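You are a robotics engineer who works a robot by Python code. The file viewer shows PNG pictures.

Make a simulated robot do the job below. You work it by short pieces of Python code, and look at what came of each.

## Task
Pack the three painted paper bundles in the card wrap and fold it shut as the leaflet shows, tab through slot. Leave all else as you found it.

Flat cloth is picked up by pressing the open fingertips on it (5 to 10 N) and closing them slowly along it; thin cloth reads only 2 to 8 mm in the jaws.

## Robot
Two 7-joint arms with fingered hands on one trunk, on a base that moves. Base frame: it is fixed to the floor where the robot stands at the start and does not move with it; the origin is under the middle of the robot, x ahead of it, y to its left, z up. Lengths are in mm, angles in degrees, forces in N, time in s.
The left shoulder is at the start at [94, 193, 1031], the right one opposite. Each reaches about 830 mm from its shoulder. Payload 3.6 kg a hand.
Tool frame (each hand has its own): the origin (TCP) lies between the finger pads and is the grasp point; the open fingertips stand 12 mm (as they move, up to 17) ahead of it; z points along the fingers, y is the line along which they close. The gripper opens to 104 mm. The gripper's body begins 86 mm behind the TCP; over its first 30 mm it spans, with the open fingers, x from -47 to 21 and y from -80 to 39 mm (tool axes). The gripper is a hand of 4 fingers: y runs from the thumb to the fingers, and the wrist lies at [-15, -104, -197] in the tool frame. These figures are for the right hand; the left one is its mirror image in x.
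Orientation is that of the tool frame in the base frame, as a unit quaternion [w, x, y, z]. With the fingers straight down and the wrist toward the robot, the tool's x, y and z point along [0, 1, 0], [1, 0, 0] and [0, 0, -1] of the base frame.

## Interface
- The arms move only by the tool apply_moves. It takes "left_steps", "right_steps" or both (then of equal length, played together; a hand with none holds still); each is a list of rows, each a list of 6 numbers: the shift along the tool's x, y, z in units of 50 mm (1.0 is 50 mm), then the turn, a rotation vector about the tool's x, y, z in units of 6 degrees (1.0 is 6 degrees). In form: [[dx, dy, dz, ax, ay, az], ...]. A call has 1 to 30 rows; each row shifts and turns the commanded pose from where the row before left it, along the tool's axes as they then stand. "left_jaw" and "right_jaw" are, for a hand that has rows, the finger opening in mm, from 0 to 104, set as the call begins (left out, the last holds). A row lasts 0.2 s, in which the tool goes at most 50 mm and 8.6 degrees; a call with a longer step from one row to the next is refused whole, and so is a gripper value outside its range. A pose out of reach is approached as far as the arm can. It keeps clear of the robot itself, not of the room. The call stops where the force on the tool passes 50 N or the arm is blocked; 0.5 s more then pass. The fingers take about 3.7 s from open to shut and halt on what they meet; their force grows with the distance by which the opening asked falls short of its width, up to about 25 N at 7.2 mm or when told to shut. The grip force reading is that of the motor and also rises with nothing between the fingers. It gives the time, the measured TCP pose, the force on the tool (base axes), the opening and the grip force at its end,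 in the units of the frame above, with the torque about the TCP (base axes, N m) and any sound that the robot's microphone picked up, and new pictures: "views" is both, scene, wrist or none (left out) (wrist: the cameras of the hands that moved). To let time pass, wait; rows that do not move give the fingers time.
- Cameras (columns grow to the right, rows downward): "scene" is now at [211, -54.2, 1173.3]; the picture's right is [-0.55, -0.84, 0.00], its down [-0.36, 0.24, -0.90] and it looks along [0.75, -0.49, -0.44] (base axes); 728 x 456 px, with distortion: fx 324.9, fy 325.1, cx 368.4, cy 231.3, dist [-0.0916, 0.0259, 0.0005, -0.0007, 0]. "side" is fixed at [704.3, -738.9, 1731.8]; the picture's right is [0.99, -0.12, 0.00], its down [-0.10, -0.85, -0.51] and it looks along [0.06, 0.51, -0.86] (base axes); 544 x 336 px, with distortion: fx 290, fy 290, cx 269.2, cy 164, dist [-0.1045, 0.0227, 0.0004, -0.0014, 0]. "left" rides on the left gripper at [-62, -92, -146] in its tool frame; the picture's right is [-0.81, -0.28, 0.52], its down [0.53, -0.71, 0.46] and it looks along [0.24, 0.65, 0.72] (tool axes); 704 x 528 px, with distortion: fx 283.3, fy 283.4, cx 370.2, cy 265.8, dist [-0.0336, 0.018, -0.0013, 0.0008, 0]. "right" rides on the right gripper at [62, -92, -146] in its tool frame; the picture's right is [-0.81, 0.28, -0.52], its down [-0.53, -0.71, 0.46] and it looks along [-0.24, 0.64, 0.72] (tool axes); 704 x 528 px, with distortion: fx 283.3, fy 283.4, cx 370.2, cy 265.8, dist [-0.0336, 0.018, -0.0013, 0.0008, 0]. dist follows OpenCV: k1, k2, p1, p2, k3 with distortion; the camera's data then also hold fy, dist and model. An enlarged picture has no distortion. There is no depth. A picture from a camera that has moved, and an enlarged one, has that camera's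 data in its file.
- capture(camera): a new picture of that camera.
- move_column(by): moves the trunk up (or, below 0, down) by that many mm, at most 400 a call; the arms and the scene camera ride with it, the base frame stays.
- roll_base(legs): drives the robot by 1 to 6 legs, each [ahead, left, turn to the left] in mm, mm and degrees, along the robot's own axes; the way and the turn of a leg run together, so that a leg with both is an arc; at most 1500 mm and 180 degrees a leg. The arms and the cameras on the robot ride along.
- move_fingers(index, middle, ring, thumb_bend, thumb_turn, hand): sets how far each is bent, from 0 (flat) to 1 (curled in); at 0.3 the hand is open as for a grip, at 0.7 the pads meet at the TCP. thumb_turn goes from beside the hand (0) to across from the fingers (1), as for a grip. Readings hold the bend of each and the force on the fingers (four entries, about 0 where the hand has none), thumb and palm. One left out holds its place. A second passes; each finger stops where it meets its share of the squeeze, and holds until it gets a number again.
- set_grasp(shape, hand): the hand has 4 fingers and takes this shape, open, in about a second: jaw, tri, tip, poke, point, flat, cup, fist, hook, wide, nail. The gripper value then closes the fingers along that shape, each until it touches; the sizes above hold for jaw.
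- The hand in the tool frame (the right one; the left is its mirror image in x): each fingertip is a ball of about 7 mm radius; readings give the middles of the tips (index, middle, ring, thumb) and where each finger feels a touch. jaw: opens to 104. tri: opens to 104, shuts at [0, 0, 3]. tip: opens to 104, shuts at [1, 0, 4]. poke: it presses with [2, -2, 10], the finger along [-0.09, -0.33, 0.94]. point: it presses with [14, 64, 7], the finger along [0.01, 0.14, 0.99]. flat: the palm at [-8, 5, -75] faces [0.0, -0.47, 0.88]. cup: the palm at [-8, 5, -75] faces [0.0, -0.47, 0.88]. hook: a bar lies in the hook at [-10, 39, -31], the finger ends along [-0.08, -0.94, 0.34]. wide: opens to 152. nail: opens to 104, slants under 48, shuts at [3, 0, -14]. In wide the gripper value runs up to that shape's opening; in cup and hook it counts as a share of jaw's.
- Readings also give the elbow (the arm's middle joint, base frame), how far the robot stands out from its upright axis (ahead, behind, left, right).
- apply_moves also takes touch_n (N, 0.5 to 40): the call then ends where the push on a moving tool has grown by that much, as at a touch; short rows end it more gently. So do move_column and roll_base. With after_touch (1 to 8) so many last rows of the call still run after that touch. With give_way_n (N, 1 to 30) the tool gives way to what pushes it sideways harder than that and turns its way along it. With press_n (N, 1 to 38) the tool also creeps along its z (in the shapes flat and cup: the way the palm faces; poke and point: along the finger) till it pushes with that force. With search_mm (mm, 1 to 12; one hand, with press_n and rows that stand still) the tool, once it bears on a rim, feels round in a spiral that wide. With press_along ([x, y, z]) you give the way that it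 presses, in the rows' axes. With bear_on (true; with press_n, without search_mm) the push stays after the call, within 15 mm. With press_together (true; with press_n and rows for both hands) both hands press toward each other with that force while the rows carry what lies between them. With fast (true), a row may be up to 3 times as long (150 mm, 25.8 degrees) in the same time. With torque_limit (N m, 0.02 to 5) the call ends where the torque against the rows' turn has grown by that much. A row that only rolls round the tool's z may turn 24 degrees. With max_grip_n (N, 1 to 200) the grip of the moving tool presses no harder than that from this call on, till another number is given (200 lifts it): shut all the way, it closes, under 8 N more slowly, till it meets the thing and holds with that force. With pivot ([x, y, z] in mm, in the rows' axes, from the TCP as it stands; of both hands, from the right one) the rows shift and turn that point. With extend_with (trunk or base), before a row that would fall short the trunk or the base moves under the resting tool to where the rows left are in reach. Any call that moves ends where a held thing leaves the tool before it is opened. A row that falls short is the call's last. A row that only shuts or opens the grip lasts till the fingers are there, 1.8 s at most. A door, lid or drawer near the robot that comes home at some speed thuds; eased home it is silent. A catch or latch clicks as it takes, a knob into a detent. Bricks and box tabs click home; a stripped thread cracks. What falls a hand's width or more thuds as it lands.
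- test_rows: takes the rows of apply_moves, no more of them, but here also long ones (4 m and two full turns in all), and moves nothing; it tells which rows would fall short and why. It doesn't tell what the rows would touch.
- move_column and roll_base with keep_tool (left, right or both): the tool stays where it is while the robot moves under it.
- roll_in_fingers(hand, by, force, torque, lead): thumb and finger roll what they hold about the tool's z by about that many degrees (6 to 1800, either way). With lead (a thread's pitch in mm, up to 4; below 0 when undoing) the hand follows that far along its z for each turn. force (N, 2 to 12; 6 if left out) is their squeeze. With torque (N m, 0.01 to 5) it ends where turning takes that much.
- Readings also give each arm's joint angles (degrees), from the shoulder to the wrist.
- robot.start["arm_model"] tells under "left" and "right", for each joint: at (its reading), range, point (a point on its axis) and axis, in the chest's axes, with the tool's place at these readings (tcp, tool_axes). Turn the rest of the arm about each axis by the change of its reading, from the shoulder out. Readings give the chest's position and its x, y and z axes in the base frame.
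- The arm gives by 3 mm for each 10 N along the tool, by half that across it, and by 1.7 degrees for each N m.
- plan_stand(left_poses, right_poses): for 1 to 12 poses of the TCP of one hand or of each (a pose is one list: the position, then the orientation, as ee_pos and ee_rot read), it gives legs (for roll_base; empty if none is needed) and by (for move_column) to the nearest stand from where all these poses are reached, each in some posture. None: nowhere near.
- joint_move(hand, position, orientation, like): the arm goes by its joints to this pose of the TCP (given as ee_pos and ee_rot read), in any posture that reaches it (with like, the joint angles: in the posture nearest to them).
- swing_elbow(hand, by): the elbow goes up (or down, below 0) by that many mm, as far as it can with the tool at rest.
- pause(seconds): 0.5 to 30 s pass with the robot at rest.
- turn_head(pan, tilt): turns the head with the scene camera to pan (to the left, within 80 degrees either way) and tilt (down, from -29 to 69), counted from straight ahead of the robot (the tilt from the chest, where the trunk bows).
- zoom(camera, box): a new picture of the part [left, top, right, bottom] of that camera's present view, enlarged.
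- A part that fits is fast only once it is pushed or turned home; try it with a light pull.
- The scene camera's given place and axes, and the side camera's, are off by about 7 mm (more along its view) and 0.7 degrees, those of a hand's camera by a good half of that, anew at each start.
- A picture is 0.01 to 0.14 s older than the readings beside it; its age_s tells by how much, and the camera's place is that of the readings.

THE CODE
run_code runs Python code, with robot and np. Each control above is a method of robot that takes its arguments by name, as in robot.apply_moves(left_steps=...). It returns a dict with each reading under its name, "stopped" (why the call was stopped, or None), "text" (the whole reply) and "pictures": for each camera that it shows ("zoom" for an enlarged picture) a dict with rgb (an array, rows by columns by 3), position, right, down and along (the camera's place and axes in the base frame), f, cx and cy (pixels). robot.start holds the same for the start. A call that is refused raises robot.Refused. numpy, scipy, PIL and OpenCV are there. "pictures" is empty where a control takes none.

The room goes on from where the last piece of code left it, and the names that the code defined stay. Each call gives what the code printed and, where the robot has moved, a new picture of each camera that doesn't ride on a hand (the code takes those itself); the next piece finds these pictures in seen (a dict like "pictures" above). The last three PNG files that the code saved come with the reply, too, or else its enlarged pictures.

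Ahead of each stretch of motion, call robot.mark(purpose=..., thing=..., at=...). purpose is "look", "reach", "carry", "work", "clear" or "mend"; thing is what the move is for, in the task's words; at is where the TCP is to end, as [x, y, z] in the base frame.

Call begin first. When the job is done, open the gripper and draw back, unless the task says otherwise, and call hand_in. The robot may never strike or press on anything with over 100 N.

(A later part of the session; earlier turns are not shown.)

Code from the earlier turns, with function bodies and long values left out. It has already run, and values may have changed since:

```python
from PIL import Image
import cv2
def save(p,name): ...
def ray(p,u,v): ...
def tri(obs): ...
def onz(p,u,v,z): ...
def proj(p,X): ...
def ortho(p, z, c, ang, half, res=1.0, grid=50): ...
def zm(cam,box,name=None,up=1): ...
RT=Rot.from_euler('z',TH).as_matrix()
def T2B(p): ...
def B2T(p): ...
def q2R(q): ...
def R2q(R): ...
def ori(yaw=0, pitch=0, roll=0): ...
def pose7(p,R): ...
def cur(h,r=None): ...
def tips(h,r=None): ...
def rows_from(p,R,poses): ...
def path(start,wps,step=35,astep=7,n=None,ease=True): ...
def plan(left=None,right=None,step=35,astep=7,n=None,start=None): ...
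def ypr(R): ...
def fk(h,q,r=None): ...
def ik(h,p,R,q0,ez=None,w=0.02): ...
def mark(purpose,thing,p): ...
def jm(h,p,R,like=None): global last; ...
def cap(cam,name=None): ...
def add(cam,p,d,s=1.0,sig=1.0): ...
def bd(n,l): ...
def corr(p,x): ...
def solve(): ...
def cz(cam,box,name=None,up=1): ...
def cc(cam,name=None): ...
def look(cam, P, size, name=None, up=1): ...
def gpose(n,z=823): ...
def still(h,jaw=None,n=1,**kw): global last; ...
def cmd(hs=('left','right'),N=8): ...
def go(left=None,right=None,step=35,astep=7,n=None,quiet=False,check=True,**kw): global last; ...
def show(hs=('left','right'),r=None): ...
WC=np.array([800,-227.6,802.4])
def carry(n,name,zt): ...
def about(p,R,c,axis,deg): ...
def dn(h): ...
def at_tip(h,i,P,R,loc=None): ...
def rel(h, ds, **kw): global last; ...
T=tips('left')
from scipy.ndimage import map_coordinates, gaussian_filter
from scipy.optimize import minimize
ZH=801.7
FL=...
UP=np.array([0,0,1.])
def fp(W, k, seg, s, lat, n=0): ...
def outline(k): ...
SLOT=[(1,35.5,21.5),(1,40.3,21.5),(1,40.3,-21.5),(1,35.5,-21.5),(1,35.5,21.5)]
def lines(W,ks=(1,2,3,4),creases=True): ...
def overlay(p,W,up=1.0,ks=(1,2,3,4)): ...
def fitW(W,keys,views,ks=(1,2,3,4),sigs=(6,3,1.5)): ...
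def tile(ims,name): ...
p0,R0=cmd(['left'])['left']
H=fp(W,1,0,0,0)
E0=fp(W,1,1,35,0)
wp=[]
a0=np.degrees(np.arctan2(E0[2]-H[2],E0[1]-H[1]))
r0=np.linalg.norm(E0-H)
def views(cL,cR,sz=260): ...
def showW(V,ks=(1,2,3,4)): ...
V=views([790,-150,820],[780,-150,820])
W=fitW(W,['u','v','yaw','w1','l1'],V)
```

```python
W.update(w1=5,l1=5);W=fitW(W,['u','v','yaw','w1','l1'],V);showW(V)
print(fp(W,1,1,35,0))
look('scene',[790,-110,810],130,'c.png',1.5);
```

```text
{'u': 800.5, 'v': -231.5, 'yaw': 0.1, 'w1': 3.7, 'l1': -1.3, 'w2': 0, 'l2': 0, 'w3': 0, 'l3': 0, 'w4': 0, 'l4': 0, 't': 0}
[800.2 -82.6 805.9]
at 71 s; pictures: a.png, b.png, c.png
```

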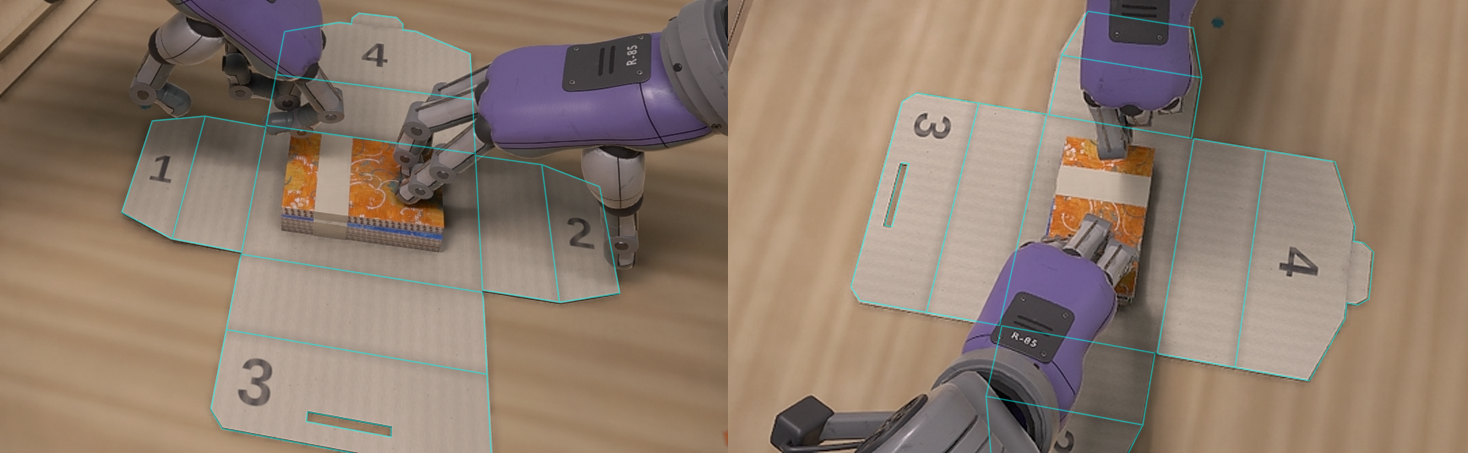

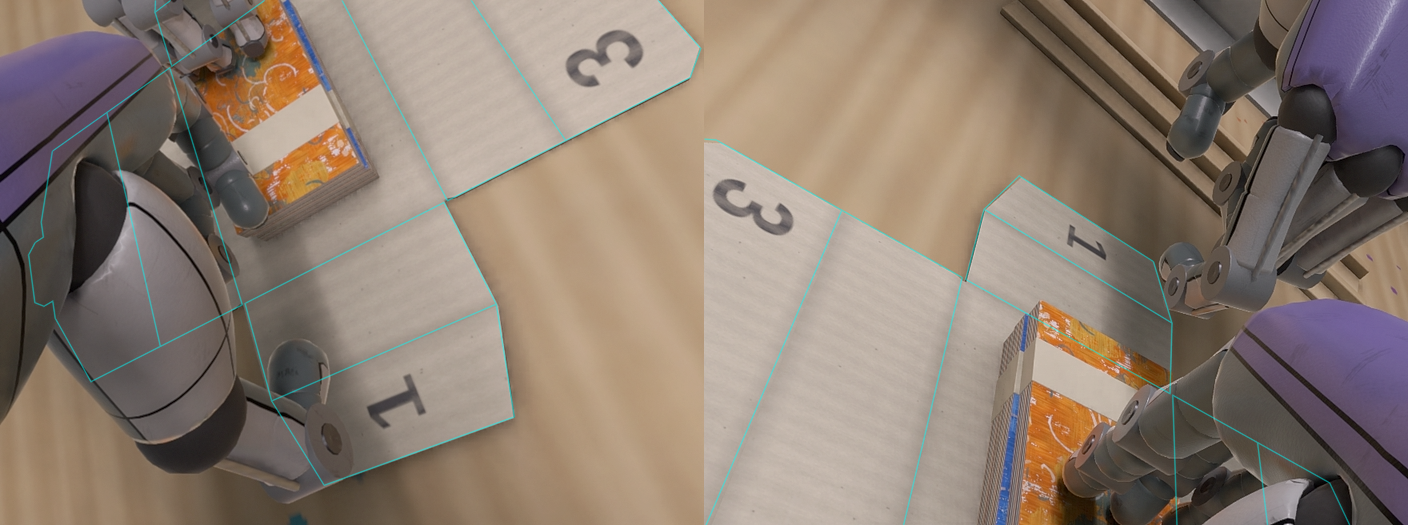

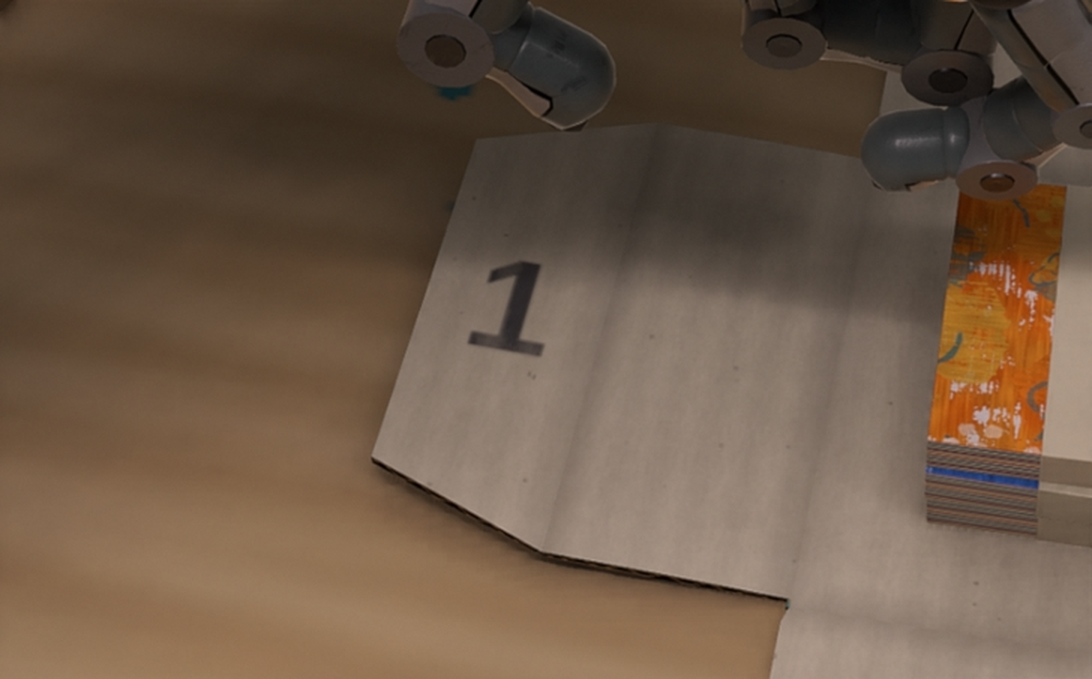

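```python
RL=ori(-85,15)
mark('mend','flap 1 of the card wrap',at_tip('left',3,[800,-77,808],RL)[0])
go(left=[at_tip('left',3,[800,-75,845],ori(-85,5)),at_tip('left',3,[800,-67,822],RL),at_tip('left',3,[800,-67,814],RL)],step=20,astep=6,quiet=True)
go(left=[at_tip('left',3,[800,-68,805],RL)],step=2,touch_n=1.5)
rel('left',[[0,-2,0]]*6,touch_n=1.5)
T=tips('left')
look('scene',T[3],60,'a.png');look('right',T[3],60,'b.png');look('left',T[3],60,'c.png');
```

```text
cmd fit poor left 0.8504979407867185
cmd fit poor left 0.9228964880507232
t 74.0 ["stopped in row 5 (left hand): the force on the tool changed by as much as was asked; the commanded pose now lies on the row's line, as far along as the tool got"]
  left p [804.1 -99.6 801.4] ypr [-84.8  15.   -0.2] F [-0.3 -0.2  0.2] w 44.1 g 0.2 ff [0.1, 0.1, 0.1, 0.1, 0.4, 0.0] elbow [ 568.  194. 1038.]
    tips [[805.7, -123.5, 823.3], [812.3, -81.9, 845.0], [827.1, -76.4, 851.8], [800.2, -66.8, 808.4]] q [ 96.  52. -83.  88. 126. -50. -74.]
    touch [None, None, None, [799.6, -45.3, 799.5]]
t 75.3 ["stopped in row 4 (left hand): the force on the tool changed by as much as was asked; the commanded pose now lies on the row's line, as far along as the tool got"]
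  left p [ 803.  -103.5  802.9] ypr [-84.8  15.1  -0.3] F [0.4 1.  0.8] w 44.4 g 0.0 ff [0.1, 0.0, 0.1, 0.1, 0.4, 0.1] elbow [ 564.  195. 1039.]
    tips [[804.7, -127.4, 824.8], [811.4, -85.8, 846.4], [826.2, -80.2, 853.3], [798.5, -70.4, 810.0]] q [ 96.  52. -83.  88. 126. -49. -73.]
at 75 s; pictures: scene, side, a.png, b.png, c.png
```

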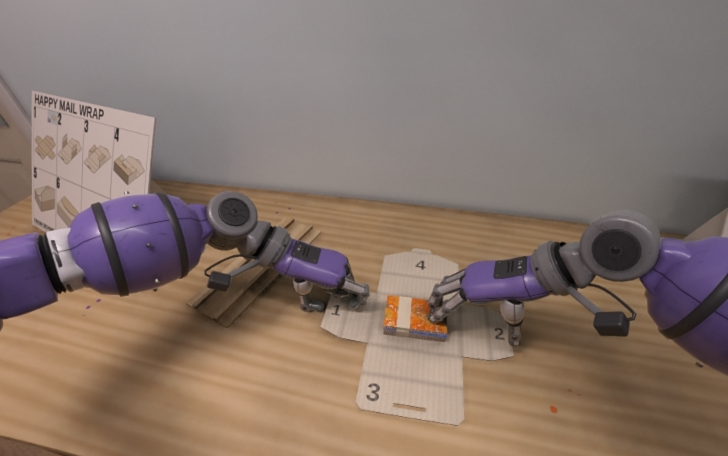

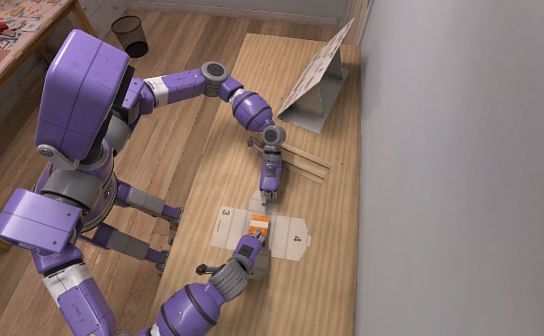

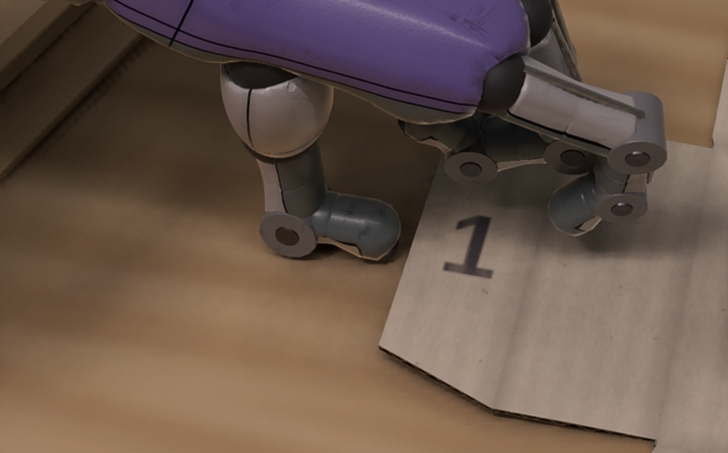

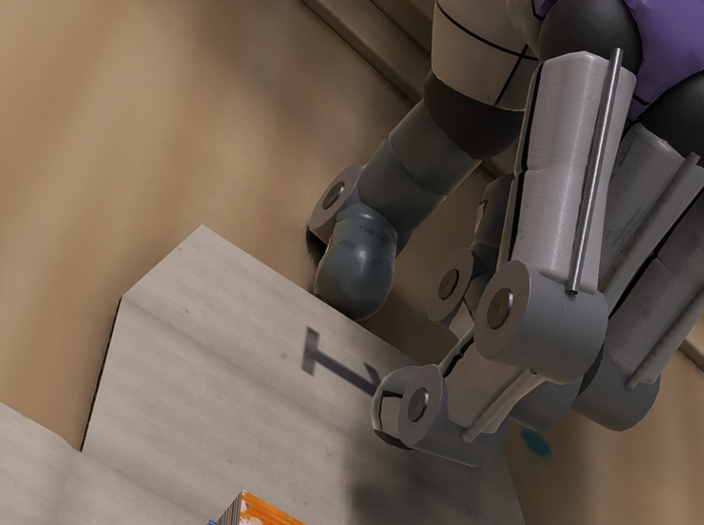

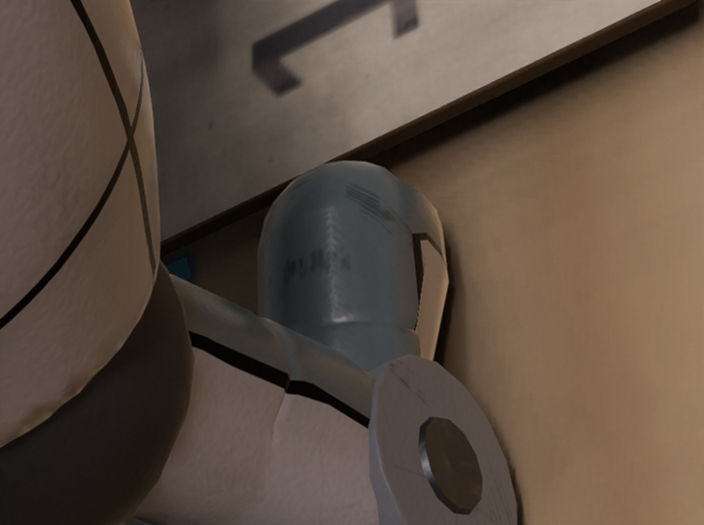

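```python
RL=ori(-85,8)
mark('work','flap 1 of the card wrap',at_tip('left',3,[800,-78,808],RL)[0])
go(left=[at_tip('left',3,[799.5,-71,808],RL),at_tip('left',3,[799.5,-78,808],RL)],step=1.8,astep=2.5,press_n=1.5,press_along=[float(x) for x in RL.T@[0,0,-1]])
T=tips('left')
look('scene',T[3],60,'a.png');look('right',T[3],60,'b.png');look('left',T[3],60,'c.png');
```

```text
cmd fit poor left 0.8923068375667961
t 77.1 []
  left p [ 805.1 -109.4  798.3] ypr [-84.8   8.2   0. ] F [-0.8  1.6  1.7] w 44.8 g 0.0 ff [0.1, 0.0, 0.1, 0.0, 3.2, 0.1] elbow [ 579.  186. 1047.]
    tips [[806.9, -135.8, 817.1], [813.6, -97.1, 843.6], [828.5, -92.3, 851.0], [800.8, -77.3, 808.8]] q [101.  50. -88.  90. 117. -49. -63.]
    touch [None, None, None, [805.1, -77.9, 801.9]]
at 77 s; pictures: scene, side, a.png, b.png, c.png
```

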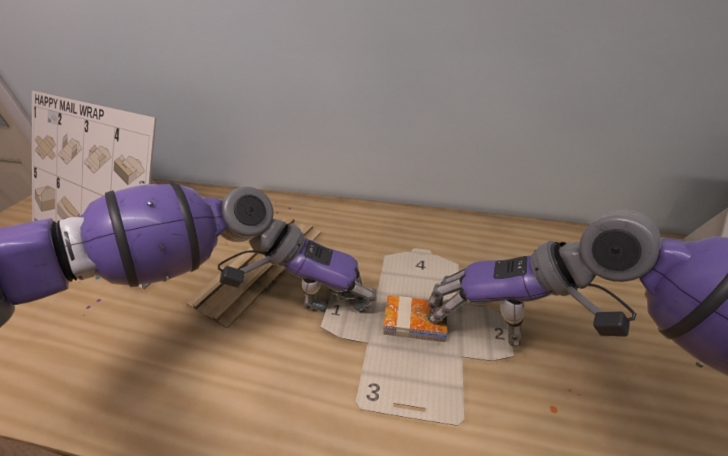

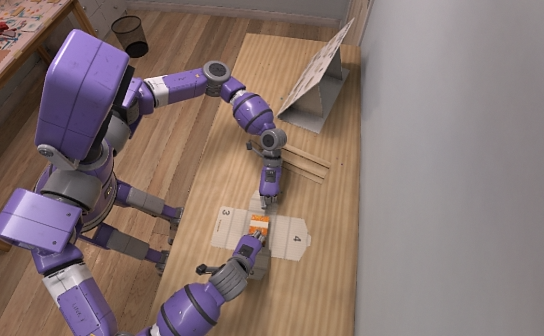

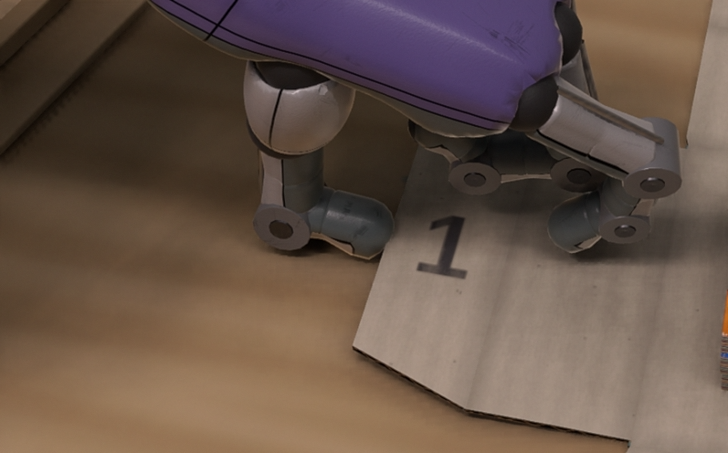

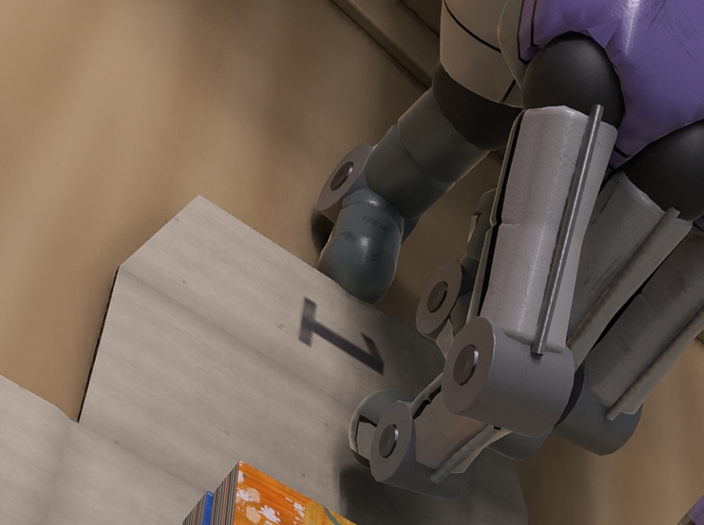

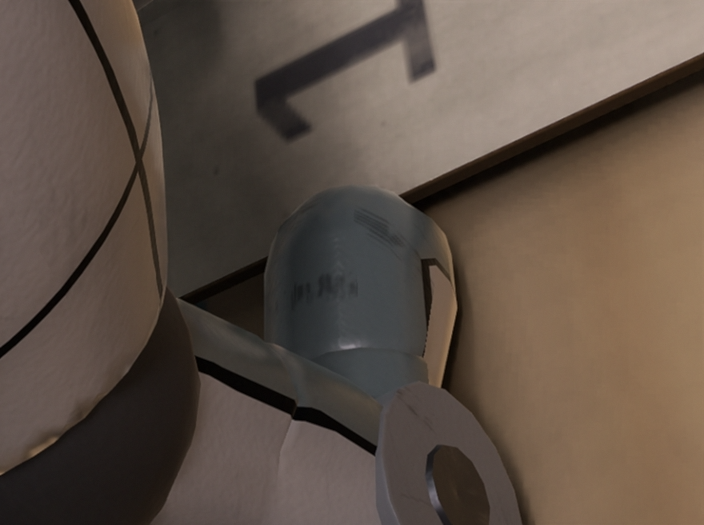

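```python
def polar(W,k,a,r_,lat=0):
    w=dict(W);w['w%d'%k]=a;return fp(w,k,0,r_,lat)
p0,R0=cmd(['left'])['left']
E0=polar(W,1,3.3,77)
wp=[(p0+polar(W,1,a,r_)-E0,R0) for a,r_ in [(6,77),(9,76.7),(13,76.2),(18,75.5),(24,74.8),(31,74.3),(38,74),(45,74)]]
mark('work','flap 1 of the card wrap',wp[-1][0])
last=robot.apply_moves(left_steps=rows_from(p0,R0,wp));show()
V=views([790,-150,820],[780,-150,820])
W.update(w1=30,l1=33);W=fitW(W,['u','v','yaw','w1','l1'],V);showW(V)
look('scene',tips('left')[3],60,'c.png');
```

```text
cmd fit poor left 0.9126484027407107
t 79.1 []
  left p [ 803.4 -132.6  844.4] ypr [-84.8   8.1  -0. ] F [-1.5  3.   1.7] w 44.7 g 0.1 ff [0.1, 0.0, 0.1, 0.0, 4.2, 0.1] elbow [ 589.  184. 1068.]
    tips [[805.2, -159.0, 863.2], [811.9, -120.3, 889.7], [826.7, -115.6, 897.1], [799.0, -100.5, 855.0]] q [106.  49. -86.  94. 115. -51. -54.]
    touch [None, None, None, [798.8, -106.5, 849.8]]
  right p [ 783.2 -313.3  834.9] ypr [78.2  2.6 -0.5] F [ 0.1 -0.9  3.7] w 103.8 g 0.0 ff [0.0, 3.6, 0.0, 0.0, 0.1, 0.0] elbow [ 570. -639. 1020.]
    tips [[788.6, -255.1, 834.4], [806.0, -257.9, 834.0], [822.2, -261.5, 837.8], [771.8, -371.8, 829.6]] q [ 91.  48. -68. 104.  90. -58. -33.]
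    touch [None, [804.3, -254.1, 825.5], None, None]
{'u': 800.2, 'v': -235.0, 'yaw': 0.2, 'w1': 32.5, 'l1': 46.2, 'w2': 0, 'l2': 0, 'w3': 0, 'l3': 0, 'w4': 0, 'l4': 0, 't': 0}
at 79 s; pictures: scene, side, a.png, b.png, c.png
```

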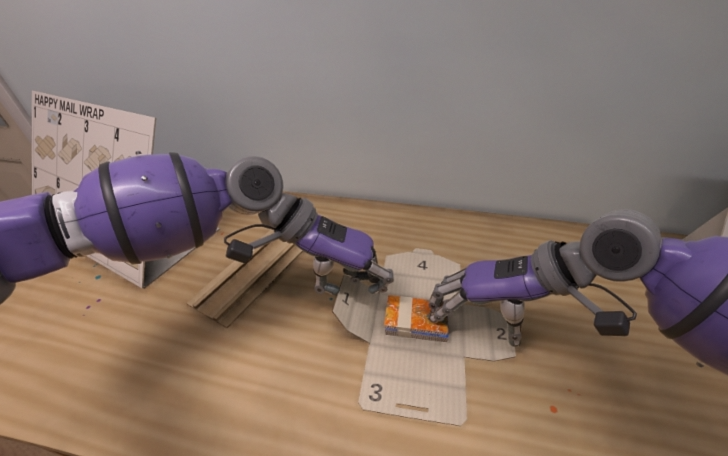

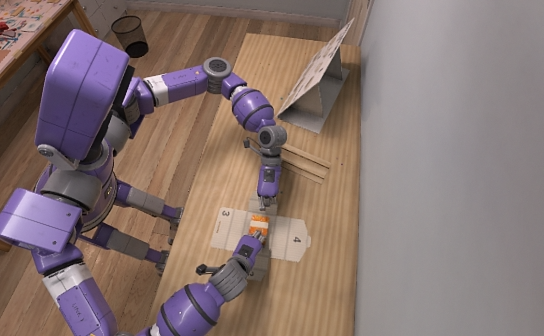

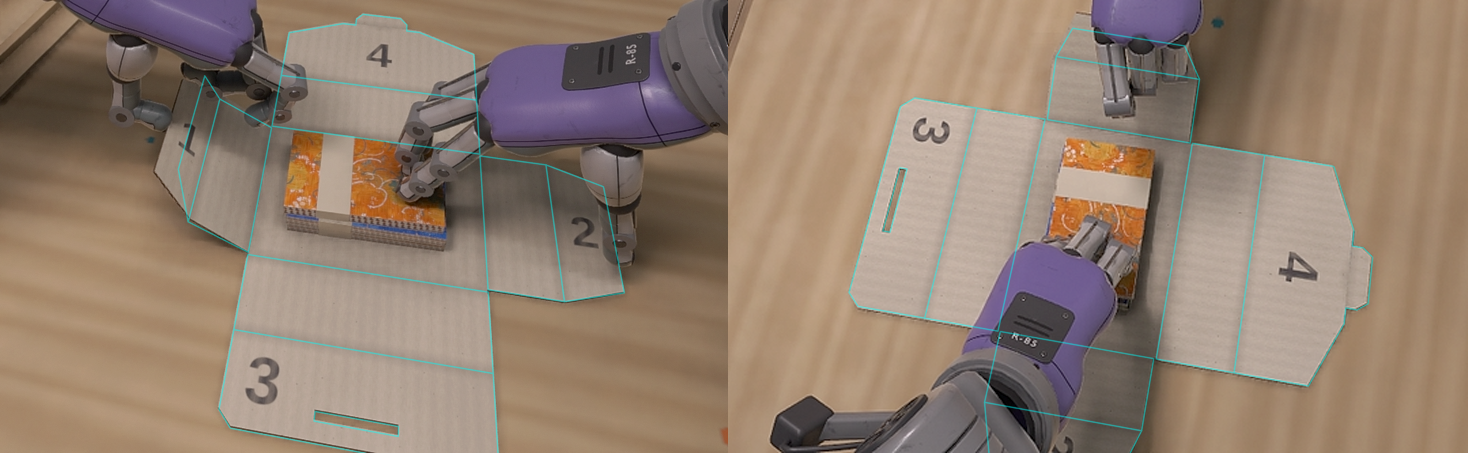

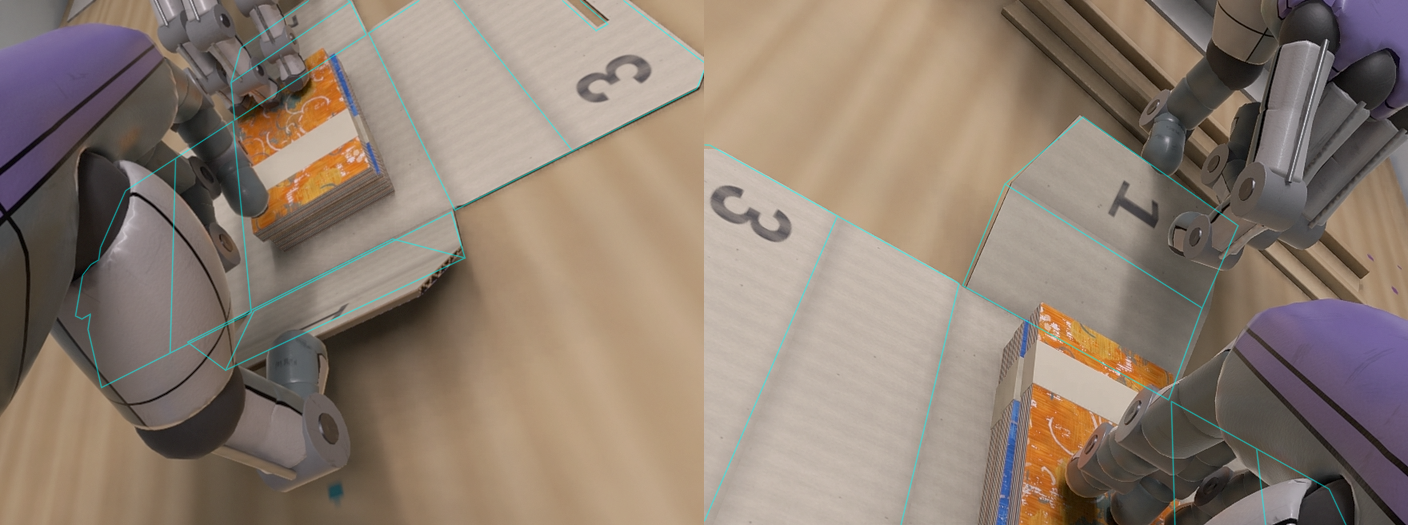

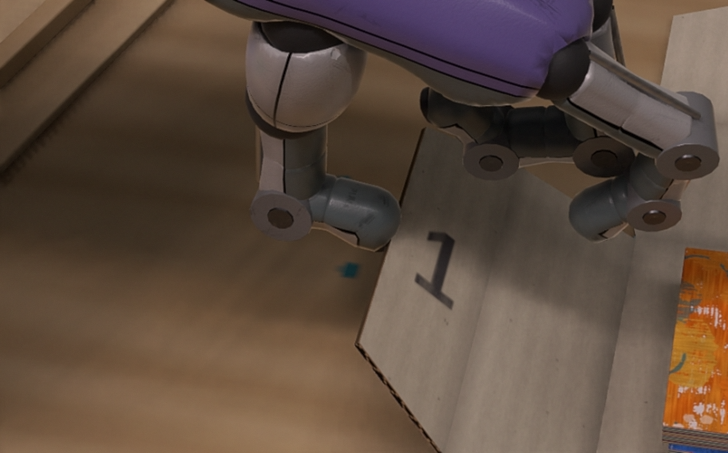

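```python
mark('work','paper bundles in the card wrap',cur('right')[0])
still('right',None,4,press_n=10,bear_on=True,press_along=dn('right'))
show(['left']);print(last['text'])
V=views([790,-150,820],[780,-150,820])
W.update(w1=33,l1=15);W=fitW(W,['u','v','yaw','w1','l1'],V,sigs=(3,1.5));showW(V)
look('scene',[770,-200,810],170,'c.png',1.5);
```

```text
t 80.4 []
  right p [ 784.9 -313.3  832.5] ypr [78.2  3.2 -0.6] F [-0.  -1.2  7. ] w 103.7 g 0.2 ff [0.1, 8.1, 0.0, 0.0, 0.0, 0.0] elbow [ 570. -633. 1020.]
    tips [[790.3, -255.1, 832.6], [808.3, -257.0, 832.5], [824.0, -261.5, 836.1], [773.6, -371.7, 826.6]] q [ 90.  48. -68. 104.  90. -58. -33.]
    touch [None, [805.6, -253.4, 825.5], None, None]
t 80.4 []
  left p [ 804.3 -132.5  846.6] ypr [-84.8   8.2   0. ] F [-0.1  3.6  2.4] w 43.5 g 0.1 ff [0.0, 0.0, 0.0, 0.0, 4.2, 0.0] elbow [ 589.  184. 1068.]
    tips [[806.1, -158.8, 865.4], [812.8, -120.1, 891.9], [827.6, -115.3, 899.3], [800.1, -101.4, 857.3]] q [106.  49. -86.  94. 115. -51. -54.]
    touch [None, None, None, [801.1, -106.5, 853.5]]
time_s: 80.4
left_ee_pos: [732.9, -356.7, 846.6]
left_ee_rot: [0.071, 0.993, -0.099, -0.007]
left_contact_force: [0.7, 2.0, 1.8]
left_mean force: [0.96, 3.49, 2.44]
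left_ft_torque: [0.05, 0.02, -0.01]
left_grip_width: 43.5
left_grasp_force: 0.1
left_shape: nail
left_bend: [0.62, 0.93, 0.95, 0.41, 1.0]
left_finger forces: [0.0, 0.0, 0.0, 0.0, 4.2, 0.0]
left_fingertips: [[-0.6, 28.8, -14.9], [9.6, -5.0, -46.5], [24.8, -7.3, -54.3], [-1.3, -29.5, -15.1]]
left_touch: [-, -, -, [-0.8, -24.9, -10.5]]
left_joint angles: [105.8, 49.0, -86.4, 94.4, 114.7, -50.7, -54.0]
left_elbow: [617.1, 8.2, 1068.0]
right_ee_pos: [662.7, -524.5, 832.5]
right_ee_rot: [0.012, 0.245, 0.969, 0.026]
right_contact_force: [0.7, -1.1, 7.3]
right_mean force: [-0.37, -1.17, 6.97]
right_still pressing with: 10
right_ft_torque: [0.43, -0.29, -0.04]
right_grip_width: 103.7
right_grasp_force: 0.2
right_shape: jaw
right_bend: [0.3, 0.29, 0.3, 0.3, 0.97]
right_finger forces: [0.1, 8.1, 0.0, 0.0, 0.0, 0.0]
right_fingertips: [[6.6, 58.0, 3.1], [-11.4, 59.8, 3.5], [-27.7, 58.8, 0.0], [-0.8, -59.7, 2.6]]
right_touch: [-, [-7.9, 62.4, 10.6], -, -]
right_joint angles: [90.1, 48.4, -67.6, 103.6, 90.3, -57.6, -33.3]
right_elbow: [365.7, -769.8, 1020.5]
right joints allow a turn about the tool's z of: [170.0, -150.0]
trunk travel left (down, up): [-359.0, 177.0]
robot x, y, heading: [214.2, -300.7, -16.6]
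stands out: [569.0, 271.0, 477.0, 482.0]
chest position: [271.4, -317.1, 1136.1]
chest axes: [[0.8211, -0.2442, -0.5159], [0.2849, 0.9586, -0.0002], [0.4946, -0.1468, 0.8566]]
head pan, tilt: [10.0, 40.0]
{'u': 800.3, 'v': -235.2, 'yaw': 0.1, 'w1': 38.4, 'l1': 10.5, 'w2': 0, 'l2': 0, 'w3': 0, 'l3': 0, 'w4': 0, 'l4': 0, 't': 0}
at 80 s; pictures: scene, side, a.png, b.png, c.png
```

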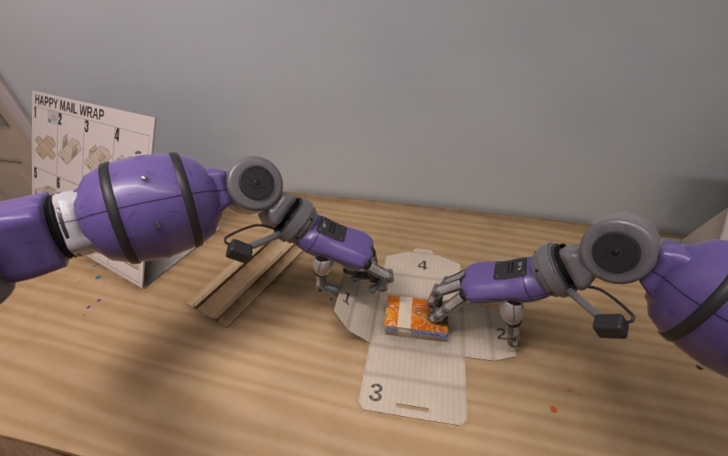

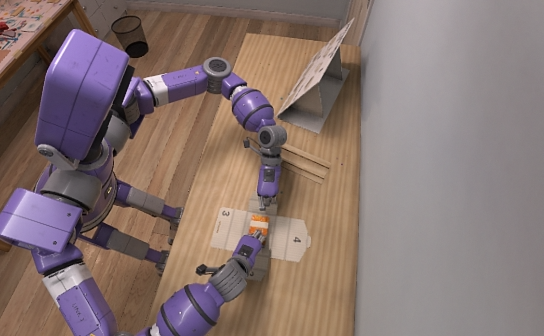

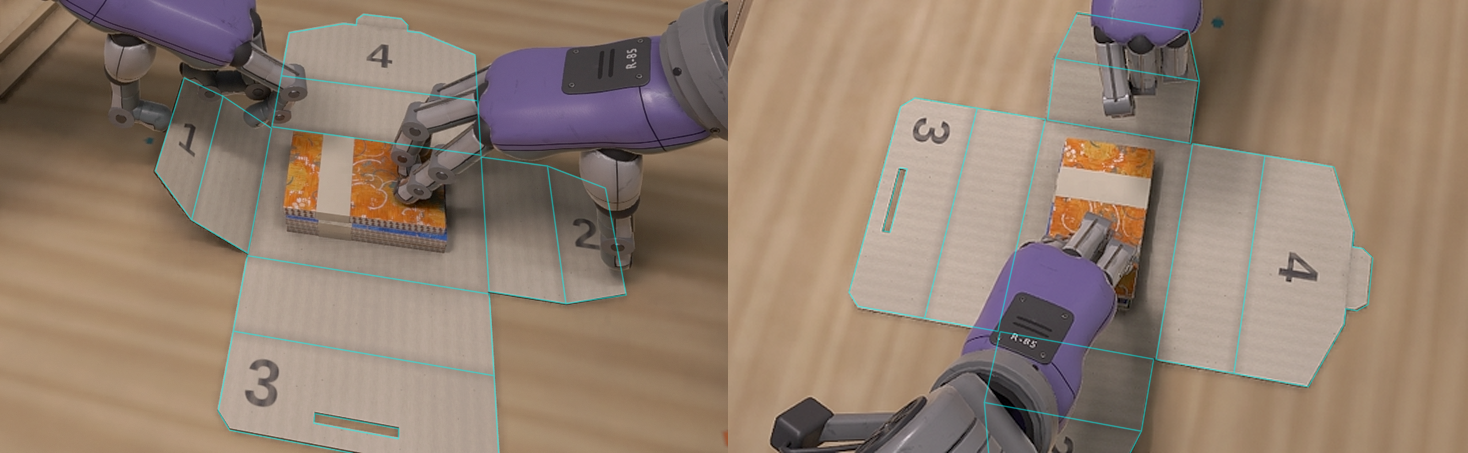

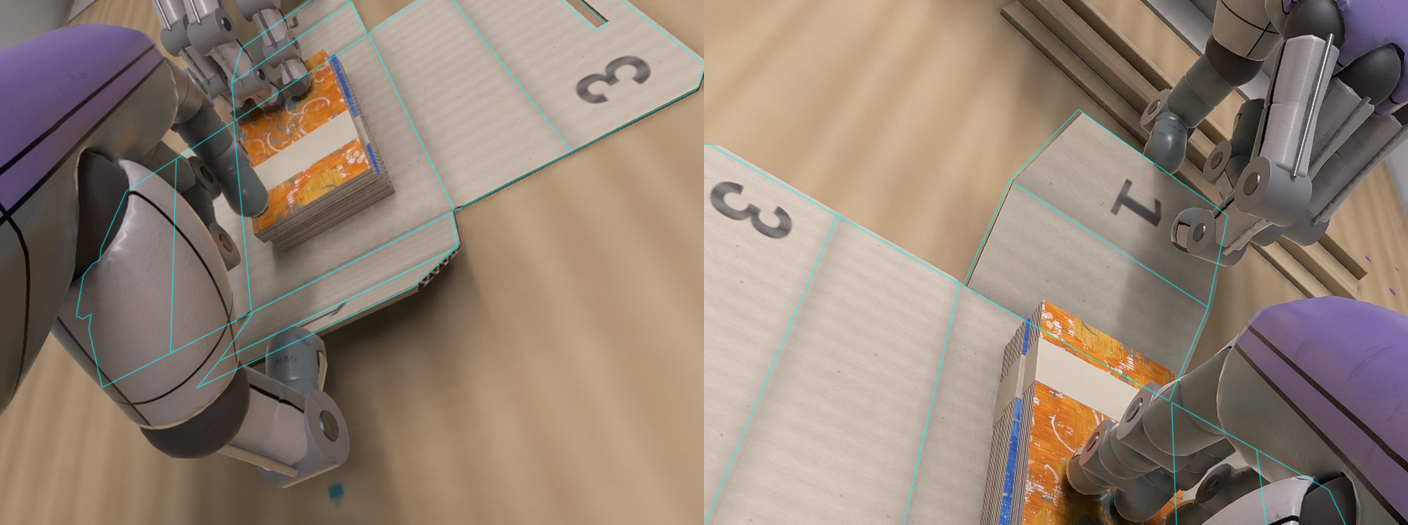

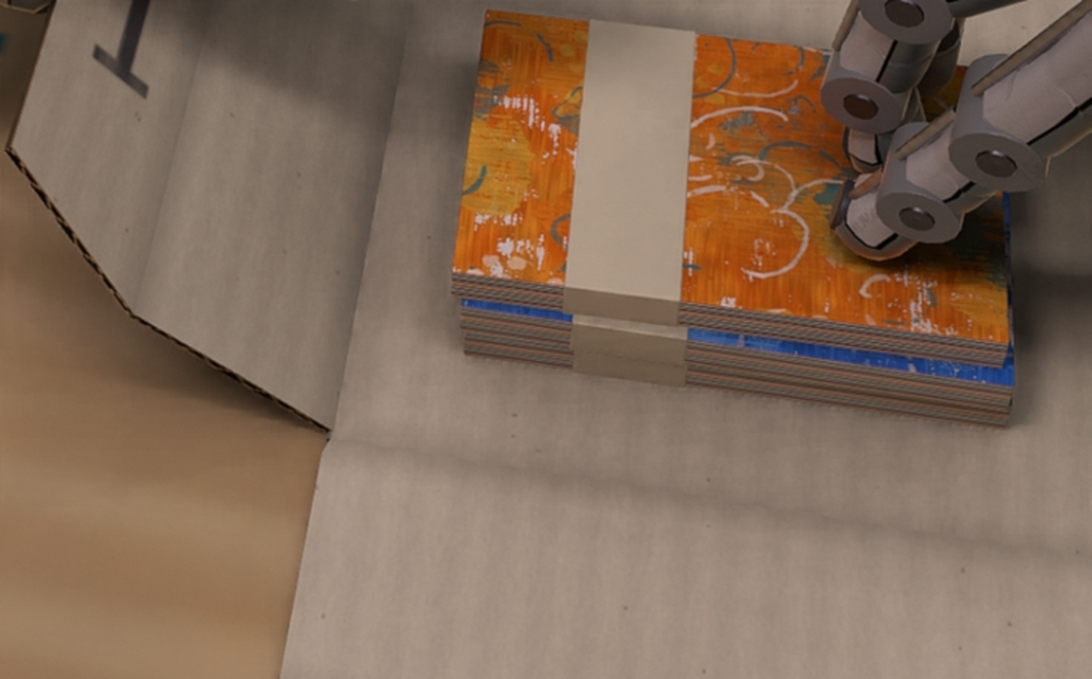

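```python
def fq(k,w,l,seg,s,lat=0,n=0,t=None):
    x=dict(W);x['w%d'%k]=w;x['l%d'%k]=l
    if t is not None: x['t']=t
    return fp(x,k,seg,s,lat,n)
p0,R0=cmd(['left'])['left']
print(p0+R0@np.array(last['left_fingertips'][3]))
E0=fq(1,38.4,10.5,1,35);print(E0)
wp=[(p0+fq(1,w,l,1,35)-E0+[0,min(1,(i+1)/3),0],R0) for i,(w,l) in enumerate([(36,19),(33.5,28),(31,37),(29.5,45),(28.5,53),(28,60),(28,66)])]
mark('work','flap 1 of the card wrap',wp[-1][0])
last=robot.apply_moves(left_steps=rows_from(p0,R0,wp));show()
V=views([790,-150,820],[780,-150,820])
W.update(w1=30,l1=60);W=fitW(W,['u','v','yaw','w1','l1'],V,sigs=(4,2));showW(V)
look('scene',tips('left')[3],60,'c.png');
```

```text
cmd fit poor left 0.9403949041306963
[ 799.8 -103.2  855.8]
[ 800.1 -107.5  854.8]
t 82.3 []
  left p [ 803.2 -154.9  846.4] ypr [-84.8   8.1  -0.1] F [-0.6  1.2  0.9] w 43.9 g 0.1 ff [0.0, 0.0, 0.0, 0.1, 1.0, 0.1] elbow [ 599.  173. 1071.]
    tips [[805.1, -181.2, 865.2], [811.8, -142.6, 891.7], [826.7, -137.8, 899.1], [799.1, -123.8, 857.2]] q [108.  46. -89.  95. 114. -49. -51.]
    touch [None, None, None, [801.4, -130.6, 853.5]]
  right p [ 784.7 -312.9  832.7] ypr [78.5  3.6 -0.5] F [-0.2  0.6  9.9] w 103.7 g 0.0 ff [0.1, 9.9, 0.0, 0.1, 0.1, 0.0] elbow [ 570. -633. 1018.]
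    tips [[789.9, -254.6, 833.1], [807.2, -255.9, 832.7], [823.6, -260.9, 836.6], [773.6, -371.3, 826.4]] q [ 90.  48. -67. 104.  91. -58. -33.]
    touch [None, [805.7, -253.2, 825.6], None, None]
{'u': 800.5, 'v': -235.4, 'yaw': 0.1, 'w1': 27.8, 'l1': 68.7, 'w2': 0, 'l2': 0, 'w3': 0, 'l3': 0, 'w4': 0, 'l4': 0, 't': 0}
at 83 s; pictures: scene, side, a.png, b.png, c.png
```

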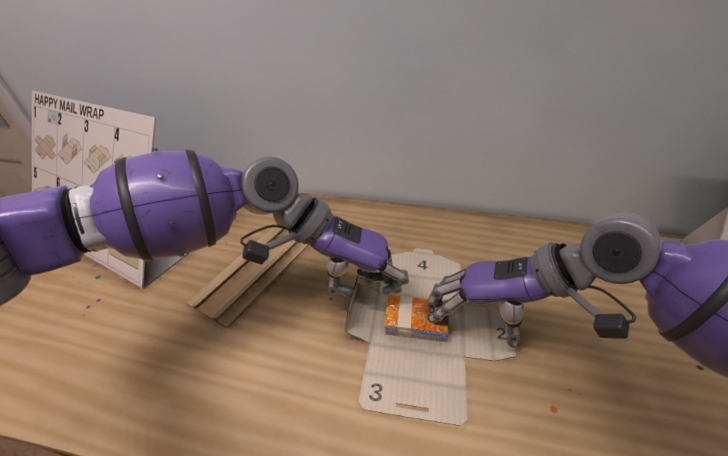

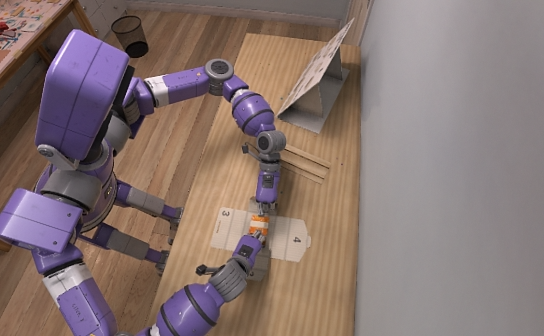

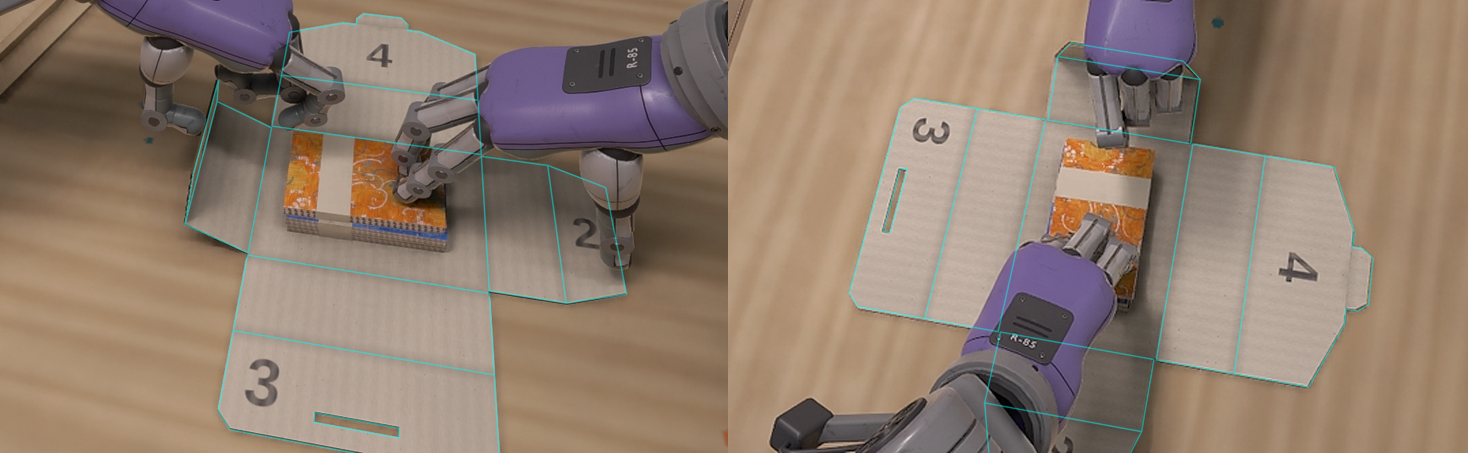

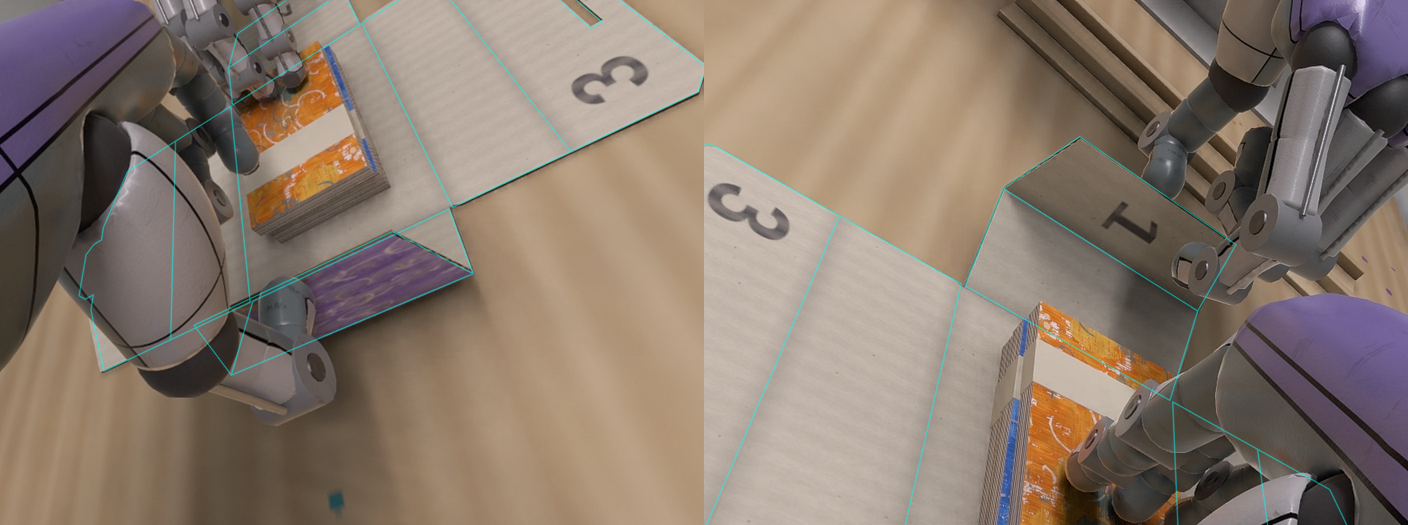

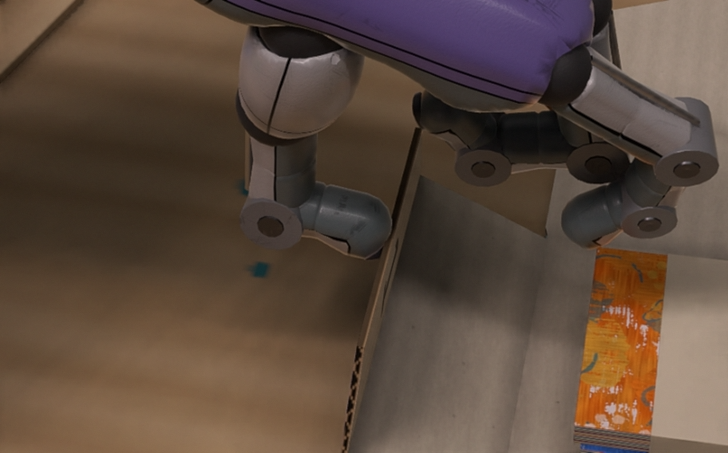

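```python
def dface(A):
    ph=np.radians(A-90);return max(7.5,6.3*np.cos(ph)+7*np.sin(ph))+0.9
def onface(k,w,l,s,lat=0): return fq(k,w,l,1,s,lat,-dface(w+l))
p0,R0=cmd(['left'])['left']
seq=[(35,63,33),(42,61,30),(50,60,27),(59,59,24.5),(68,58,22.5),(77,58,21),(86,58,20),(95,58,19),(103,58,18)]
wp=[at_tip('left',3,onface(1,w,l,s),ori(-85+50*(i+1)/len(seq),8)) for i,(w,l,s) in enumerate(seq)]
rows=rows_from(p0,R0,wp);print(robot.test_rows(left_steps=rows)['text'])
mark('work','flap 1 of the card wrap',wp[-1][0])
last=robot.apply_moves(left_steps=rows,touch_n=6);show()
V=views([790,-170,830],[780,-170,830])
W.update(w1=103,l1=58);W=fitW(W,['u','v','yaw','w1','l1'],V,sigs=(4,2));showW(V)
look('scene',[790,-180,835],130,'c.png');
```

```text
cmd fit poor left 0.9519452688646789
every row is in reach
left fingertips at the last pose, as now bent (base frame): [[750.0, -454.0, 866.0], [735.0, -418.0, 894.0], [745.0, -405.0, 901.0], [714.0, -408.0, 858.0]]
t 86.0 []
  left p [ 828.1 -204.2  846.8] ypr [-34.7   8.4  -0. ] F [-0.4 -1.   1.9] w 44.2 g 0.0 ff [0.0, 0.1, 0.0, 0.1, 1.1, 0.1] elbow [ 616.  148. 1065.]
    tips [[849.4, -219.7, 865.7], [823.9, -189.7, 892.1], [829.8, -175.2, 899.4], [801.2, -186.3, 857.5]] q [108.  41. -92. 113.  42. -51.  52.]
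    touch [None, None, None, [802.1, -196.0, 851.1]]
  right p [ 783.1 -311.5  834.1] ypr [78.3  3.6 -0.5] F [ 0.2 -0.3  9.6] w 103.7 g 0.2 ff [0.0, 10.0, 0.1, 0.0, 0.0, 0.0] elbow [ 570. -634. 1019.]
    tips [[788.4, -253.2, 834.5], [806.0, -256.0, 833.3], [822.1, -259.6, 838.0], [771.9, -369.8, 827.8]] q [ 90.  48. -67. 104.  90. -58. -33.]
    touch [None, [804.0, -251.8, 826.6], None, None]
{'u': 800.7, 'v': -235.6, 'yaw': 0.1, 'w1': 96.9, 'l1': 64.1, 'w2': 0, 'l2': 0, 'w3': 0, 'l3': 0, 'w4': 0, 'l4': 0, 't': 0}
at 86 s; pictures: scene, side, a.png, b.png, c.png
```

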